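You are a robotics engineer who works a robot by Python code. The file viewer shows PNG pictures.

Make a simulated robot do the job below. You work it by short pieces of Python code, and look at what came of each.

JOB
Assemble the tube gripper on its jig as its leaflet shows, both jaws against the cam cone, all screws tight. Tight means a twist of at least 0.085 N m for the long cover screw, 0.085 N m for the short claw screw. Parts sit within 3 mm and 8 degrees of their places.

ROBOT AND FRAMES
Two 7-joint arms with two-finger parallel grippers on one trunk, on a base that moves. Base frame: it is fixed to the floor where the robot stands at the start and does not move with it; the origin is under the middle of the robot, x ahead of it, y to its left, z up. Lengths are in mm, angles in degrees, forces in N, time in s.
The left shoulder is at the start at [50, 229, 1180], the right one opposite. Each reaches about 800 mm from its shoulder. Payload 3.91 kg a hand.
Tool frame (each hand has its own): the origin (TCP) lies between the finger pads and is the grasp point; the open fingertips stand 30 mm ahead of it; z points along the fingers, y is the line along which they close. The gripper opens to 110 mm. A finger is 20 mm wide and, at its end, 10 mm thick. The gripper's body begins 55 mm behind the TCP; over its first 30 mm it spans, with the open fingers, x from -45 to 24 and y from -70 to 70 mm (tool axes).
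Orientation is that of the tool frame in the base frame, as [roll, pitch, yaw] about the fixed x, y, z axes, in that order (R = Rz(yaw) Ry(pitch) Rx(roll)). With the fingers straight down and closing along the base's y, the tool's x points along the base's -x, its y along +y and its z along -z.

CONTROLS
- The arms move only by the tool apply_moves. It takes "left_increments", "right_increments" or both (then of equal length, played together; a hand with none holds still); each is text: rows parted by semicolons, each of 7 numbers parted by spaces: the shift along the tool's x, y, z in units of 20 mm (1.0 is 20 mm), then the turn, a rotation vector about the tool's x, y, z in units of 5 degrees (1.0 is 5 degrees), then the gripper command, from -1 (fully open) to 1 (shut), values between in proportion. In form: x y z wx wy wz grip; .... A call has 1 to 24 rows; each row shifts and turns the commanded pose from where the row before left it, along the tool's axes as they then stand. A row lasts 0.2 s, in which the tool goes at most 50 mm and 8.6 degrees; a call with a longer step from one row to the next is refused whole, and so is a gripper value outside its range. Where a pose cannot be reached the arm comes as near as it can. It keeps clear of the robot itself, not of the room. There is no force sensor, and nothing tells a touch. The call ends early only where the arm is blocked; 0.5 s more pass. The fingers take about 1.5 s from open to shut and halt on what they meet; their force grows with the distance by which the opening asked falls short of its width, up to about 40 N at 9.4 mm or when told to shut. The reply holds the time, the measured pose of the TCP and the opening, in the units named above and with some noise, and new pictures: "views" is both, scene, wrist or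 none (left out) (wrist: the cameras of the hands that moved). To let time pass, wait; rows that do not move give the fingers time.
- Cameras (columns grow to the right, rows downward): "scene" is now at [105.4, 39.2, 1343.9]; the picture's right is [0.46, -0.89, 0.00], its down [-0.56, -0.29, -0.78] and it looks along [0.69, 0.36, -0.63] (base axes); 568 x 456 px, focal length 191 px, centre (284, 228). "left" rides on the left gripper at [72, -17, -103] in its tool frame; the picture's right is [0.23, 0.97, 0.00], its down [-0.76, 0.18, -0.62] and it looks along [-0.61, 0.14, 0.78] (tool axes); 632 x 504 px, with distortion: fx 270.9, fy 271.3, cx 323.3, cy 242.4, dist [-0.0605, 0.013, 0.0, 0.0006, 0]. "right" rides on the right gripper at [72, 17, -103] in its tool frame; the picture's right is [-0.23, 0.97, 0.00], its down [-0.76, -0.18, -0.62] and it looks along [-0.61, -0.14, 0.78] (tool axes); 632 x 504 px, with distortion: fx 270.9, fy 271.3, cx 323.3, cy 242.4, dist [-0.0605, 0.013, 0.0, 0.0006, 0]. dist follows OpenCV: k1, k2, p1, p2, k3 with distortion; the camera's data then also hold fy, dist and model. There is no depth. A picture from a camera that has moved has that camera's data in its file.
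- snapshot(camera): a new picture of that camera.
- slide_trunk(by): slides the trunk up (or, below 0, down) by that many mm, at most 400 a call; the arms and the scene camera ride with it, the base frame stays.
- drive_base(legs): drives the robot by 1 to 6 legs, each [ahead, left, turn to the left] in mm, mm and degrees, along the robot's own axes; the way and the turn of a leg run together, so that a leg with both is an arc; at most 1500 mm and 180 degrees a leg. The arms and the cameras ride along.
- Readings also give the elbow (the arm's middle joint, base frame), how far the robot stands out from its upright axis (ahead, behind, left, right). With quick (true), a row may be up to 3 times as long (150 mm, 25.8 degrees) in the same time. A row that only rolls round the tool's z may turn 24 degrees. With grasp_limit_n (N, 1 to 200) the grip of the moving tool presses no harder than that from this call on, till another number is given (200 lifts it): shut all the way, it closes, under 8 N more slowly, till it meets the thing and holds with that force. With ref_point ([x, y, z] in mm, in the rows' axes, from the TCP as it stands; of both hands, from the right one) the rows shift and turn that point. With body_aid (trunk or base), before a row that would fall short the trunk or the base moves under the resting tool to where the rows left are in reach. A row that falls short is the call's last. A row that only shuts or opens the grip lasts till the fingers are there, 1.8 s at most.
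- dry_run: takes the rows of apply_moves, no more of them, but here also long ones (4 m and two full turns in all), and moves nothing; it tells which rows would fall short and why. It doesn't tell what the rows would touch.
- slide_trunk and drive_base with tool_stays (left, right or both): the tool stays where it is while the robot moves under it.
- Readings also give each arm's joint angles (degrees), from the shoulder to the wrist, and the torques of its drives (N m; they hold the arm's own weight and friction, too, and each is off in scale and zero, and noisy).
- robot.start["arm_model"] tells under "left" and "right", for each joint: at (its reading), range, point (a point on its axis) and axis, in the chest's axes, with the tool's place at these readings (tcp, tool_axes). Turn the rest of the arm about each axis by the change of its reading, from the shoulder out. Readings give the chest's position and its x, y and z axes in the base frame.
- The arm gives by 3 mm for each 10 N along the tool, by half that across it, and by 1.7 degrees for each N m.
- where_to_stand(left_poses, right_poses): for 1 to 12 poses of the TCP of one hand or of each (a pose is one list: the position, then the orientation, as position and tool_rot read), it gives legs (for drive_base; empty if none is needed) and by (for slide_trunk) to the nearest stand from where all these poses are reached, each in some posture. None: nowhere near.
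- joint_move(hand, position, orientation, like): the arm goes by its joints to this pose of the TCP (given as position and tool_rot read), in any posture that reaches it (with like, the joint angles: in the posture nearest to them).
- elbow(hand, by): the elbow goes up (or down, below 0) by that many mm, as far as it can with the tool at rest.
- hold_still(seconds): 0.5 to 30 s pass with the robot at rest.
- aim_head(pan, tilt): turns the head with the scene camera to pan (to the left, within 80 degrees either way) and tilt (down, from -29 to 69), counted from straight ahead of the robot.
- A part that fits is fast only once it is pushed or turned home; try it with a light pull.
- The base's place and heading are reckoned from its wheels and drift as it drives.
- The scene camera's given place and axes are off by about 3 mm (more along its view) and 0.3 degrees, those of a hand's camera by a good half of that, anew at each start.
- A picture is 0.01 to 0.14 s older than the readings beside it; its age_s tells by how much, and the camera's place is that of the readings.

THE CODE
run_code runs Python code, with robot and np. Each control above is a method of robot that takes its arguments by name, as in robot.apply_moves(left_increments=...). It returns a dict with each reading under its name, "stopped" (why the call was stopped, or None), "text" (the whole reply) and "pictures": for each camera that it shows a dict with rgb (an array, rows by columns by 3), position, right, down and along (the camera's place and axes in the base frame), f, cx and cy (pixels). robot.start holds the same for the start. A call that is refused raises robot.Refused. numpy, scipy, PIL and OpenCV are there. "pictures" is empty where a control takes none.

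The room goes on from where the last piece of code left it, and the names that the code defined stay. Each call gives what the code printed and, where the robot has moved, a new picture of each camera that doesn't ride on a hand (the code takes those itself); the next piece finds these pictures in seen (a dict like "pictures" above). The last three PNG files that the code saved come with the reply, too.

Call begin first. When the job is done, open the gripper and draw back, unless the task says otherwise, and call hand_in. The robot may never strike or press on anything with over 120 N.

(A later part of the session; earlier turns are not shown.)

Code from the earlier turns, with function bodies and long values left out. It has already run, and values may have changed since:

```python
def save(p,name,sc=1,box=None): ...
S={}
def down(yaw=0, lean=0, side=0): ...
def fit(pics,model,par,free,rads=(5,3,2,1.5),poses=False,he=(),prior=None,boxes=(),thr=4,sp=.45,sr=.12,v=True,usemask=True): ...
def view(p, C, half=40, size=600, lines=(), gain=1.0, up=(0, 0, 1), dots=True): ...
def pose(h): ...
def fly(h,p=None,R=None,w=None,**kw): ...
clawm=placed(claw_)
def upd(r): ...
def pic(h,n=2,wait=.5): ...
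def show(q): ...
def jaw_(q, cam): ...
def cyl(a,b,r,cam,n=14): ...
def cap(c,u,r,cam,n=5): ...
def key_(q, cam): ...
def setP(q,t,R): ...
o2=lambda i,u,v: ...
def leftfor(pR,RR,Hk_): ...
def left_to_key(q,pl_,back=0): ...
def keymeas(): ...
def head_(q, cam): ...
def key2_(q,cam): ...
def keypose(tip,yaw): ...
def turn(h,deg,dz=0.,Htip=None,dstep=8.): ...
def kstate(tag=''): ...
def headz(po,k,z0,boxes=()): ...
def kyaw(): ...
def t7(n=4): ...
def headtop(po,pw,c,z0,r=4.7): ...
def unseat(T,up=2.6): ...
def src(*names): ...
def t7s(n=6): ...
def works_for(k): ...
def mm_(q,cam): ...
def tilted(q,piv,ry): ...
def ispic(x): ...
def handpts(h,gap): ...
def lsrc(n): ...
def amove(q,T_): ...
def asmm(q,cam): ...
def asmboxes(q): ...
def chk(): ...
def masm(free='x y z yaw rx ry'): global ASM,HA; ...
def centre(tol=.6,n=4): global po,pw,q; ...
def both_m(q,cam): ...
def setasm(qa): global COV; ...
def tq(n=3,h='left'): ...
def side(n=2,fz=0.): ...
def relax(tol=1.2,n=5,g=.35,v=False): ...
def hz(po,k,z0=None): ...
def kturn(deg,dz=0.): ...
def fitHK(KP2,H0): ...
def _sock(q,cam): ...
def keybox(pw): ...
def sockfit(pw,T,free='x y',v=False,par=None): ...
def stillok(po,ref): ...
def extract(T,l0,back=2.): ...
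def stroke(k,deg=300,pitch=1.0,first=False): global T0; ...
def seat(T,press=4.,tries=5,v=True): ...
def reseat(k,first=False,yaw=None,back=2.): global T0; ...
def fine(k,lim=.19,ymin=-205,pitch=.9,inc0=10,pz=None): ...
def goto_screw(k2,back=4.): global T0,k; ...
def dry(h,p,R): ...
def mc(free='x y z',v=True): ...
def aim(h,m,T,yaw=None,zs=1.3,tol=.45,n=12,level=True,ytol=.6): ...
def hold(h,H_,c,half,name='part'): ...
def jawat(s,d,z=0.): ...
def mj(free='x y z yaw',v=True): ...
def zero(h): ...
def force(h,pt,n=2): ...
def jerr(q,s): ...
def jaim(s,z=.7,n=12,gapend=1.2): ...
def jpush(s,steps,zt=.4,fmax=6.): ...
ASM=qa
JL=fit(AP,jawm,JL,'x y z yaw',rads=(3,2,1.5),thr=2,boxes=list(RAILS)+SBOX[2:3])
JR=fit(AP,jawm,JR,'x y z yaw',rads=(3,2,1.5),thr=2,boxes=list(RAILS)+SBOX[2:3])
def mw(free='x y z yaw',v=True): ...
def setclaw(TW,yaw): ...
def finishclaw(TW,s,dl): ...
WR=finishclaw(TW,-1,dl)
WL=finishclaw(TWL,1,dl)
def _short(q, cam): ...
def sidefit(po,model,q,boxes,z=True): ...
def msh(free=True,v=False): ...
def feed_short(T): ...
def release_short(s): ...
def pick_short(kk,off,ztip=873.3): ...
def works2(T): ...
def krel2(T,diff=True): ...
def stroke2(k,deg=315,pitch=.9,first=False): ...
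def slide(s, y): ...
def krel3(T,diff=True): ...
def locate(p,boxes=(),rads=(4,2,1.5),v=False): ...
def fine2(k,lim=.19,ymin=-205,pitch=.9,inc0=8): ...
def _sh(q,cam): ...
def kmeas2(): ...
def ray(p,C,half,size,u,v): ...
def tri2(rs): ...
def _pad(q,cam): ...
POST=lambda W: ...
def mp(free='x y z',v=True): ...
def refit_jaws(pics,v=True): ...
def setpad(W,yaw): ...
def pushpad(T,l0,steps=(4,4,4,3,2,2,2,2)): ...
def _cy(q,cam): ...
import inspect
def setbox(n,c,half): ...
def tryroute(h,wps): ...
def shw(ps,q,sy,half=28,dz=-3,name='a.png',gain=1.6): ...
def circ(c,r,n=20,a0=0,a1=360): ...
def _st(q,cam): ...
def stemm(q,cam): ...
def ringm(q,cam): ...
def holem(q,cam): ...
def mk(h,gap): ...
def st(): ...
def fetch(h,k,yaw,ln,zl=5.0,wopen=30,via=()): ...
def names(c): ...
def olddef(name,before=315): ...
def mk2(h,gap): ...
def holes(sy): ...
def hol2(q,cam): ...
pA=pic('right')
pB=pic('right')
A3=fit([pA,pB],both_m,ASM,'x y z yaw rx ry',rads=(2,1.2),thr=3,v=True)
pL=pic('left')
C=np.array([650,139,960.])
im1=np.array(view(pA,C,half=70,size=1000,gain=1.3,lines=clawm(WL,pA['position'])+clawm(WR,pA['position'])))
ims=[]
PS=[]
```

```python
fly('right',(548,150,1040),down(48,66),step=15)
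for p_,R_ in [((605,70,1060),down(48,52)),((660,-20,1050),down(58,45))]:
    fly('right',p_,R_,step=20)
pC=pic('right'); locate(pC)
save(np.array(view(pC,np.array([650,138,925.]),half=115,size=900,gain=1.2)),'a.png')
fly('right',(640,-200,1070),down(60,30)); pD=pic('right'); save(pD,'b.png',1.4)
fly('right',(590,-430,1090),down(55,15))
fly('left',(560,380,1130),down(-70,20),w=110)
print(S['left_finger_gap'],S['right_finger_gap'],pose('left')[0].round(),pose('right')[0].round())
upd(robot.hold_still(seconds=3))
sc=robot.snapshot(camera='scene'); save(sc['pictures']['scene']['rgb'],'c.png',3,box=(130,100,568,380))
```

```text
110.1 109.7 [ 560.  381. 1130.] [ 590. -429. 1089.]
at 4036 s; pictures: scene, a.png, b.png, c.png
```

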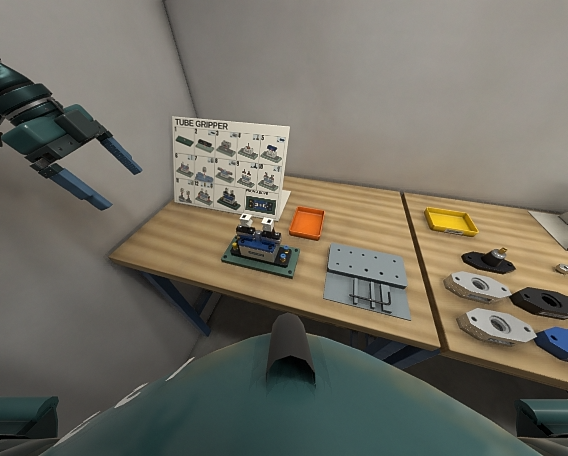

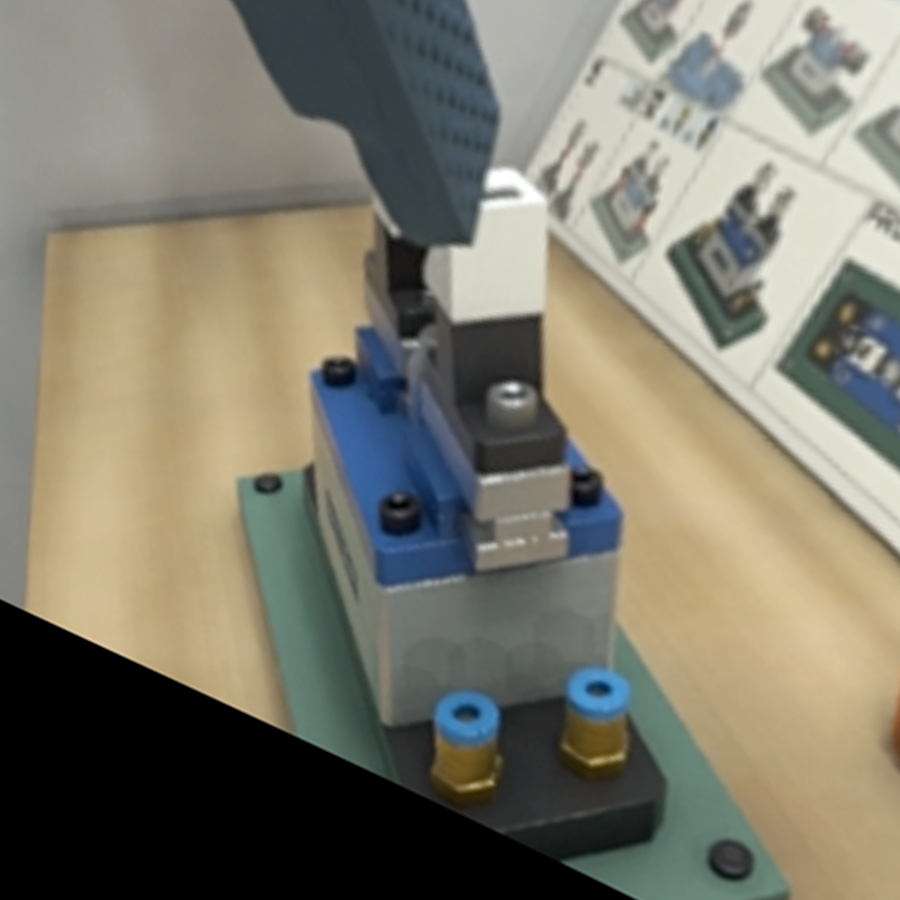

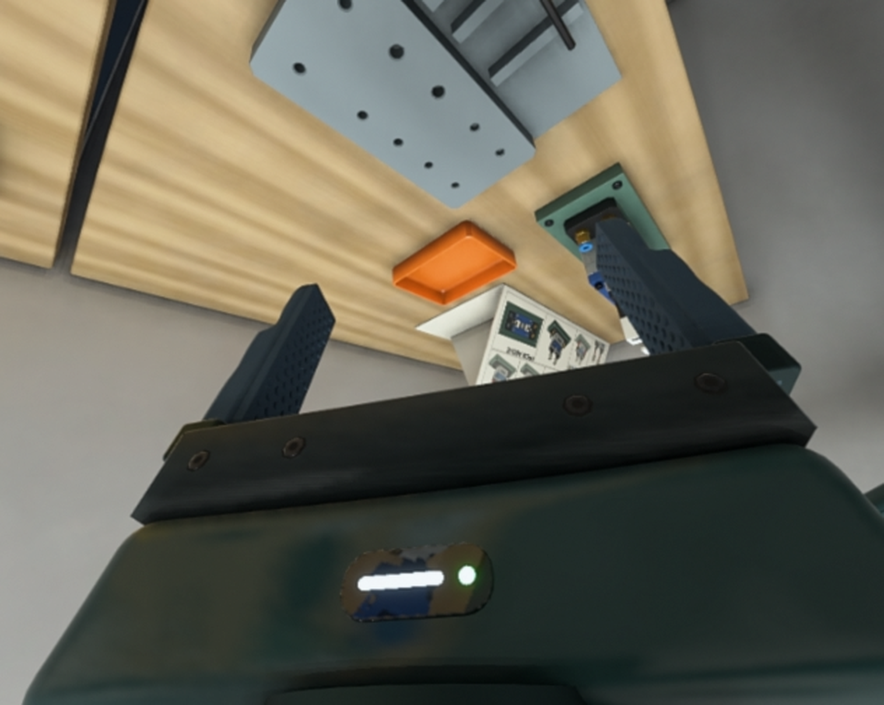

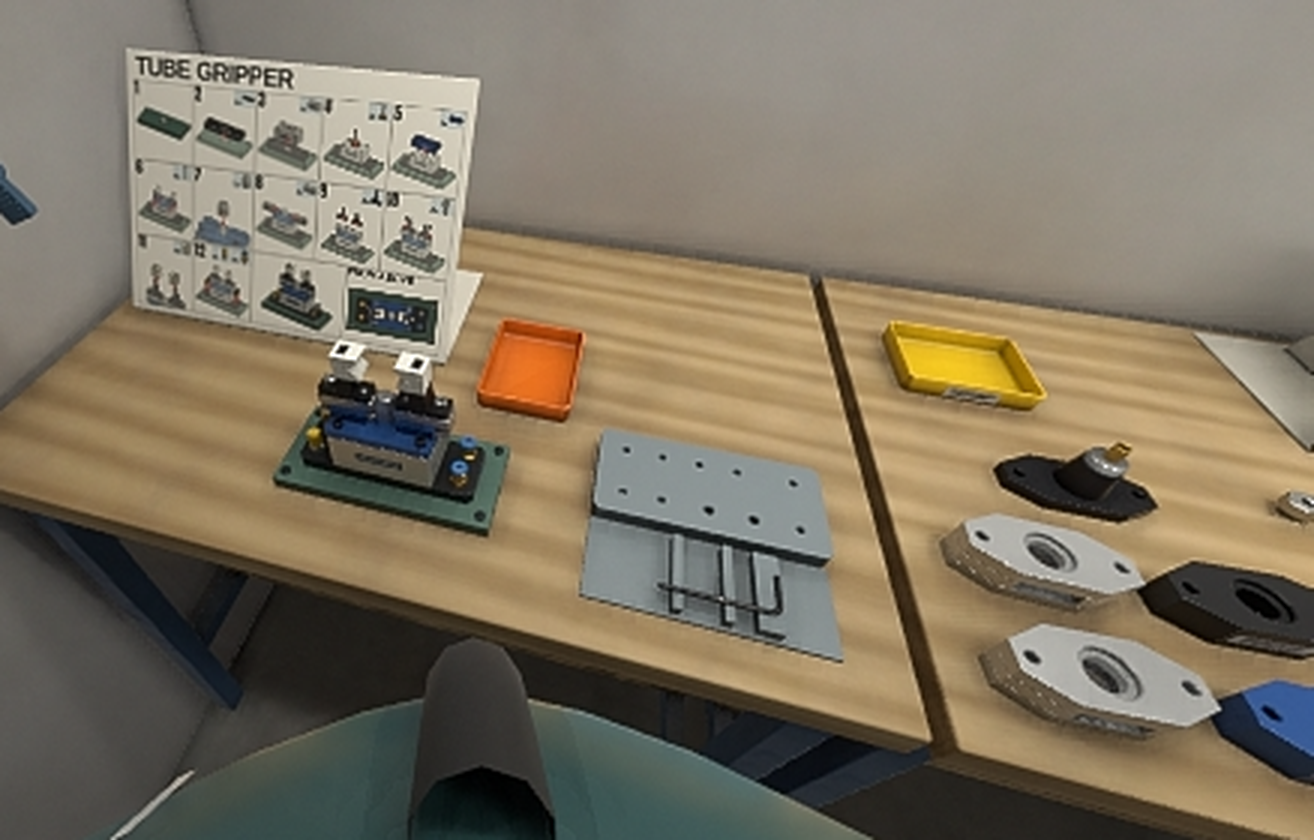

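Request:
hand_in()

```text
Handed in.
```

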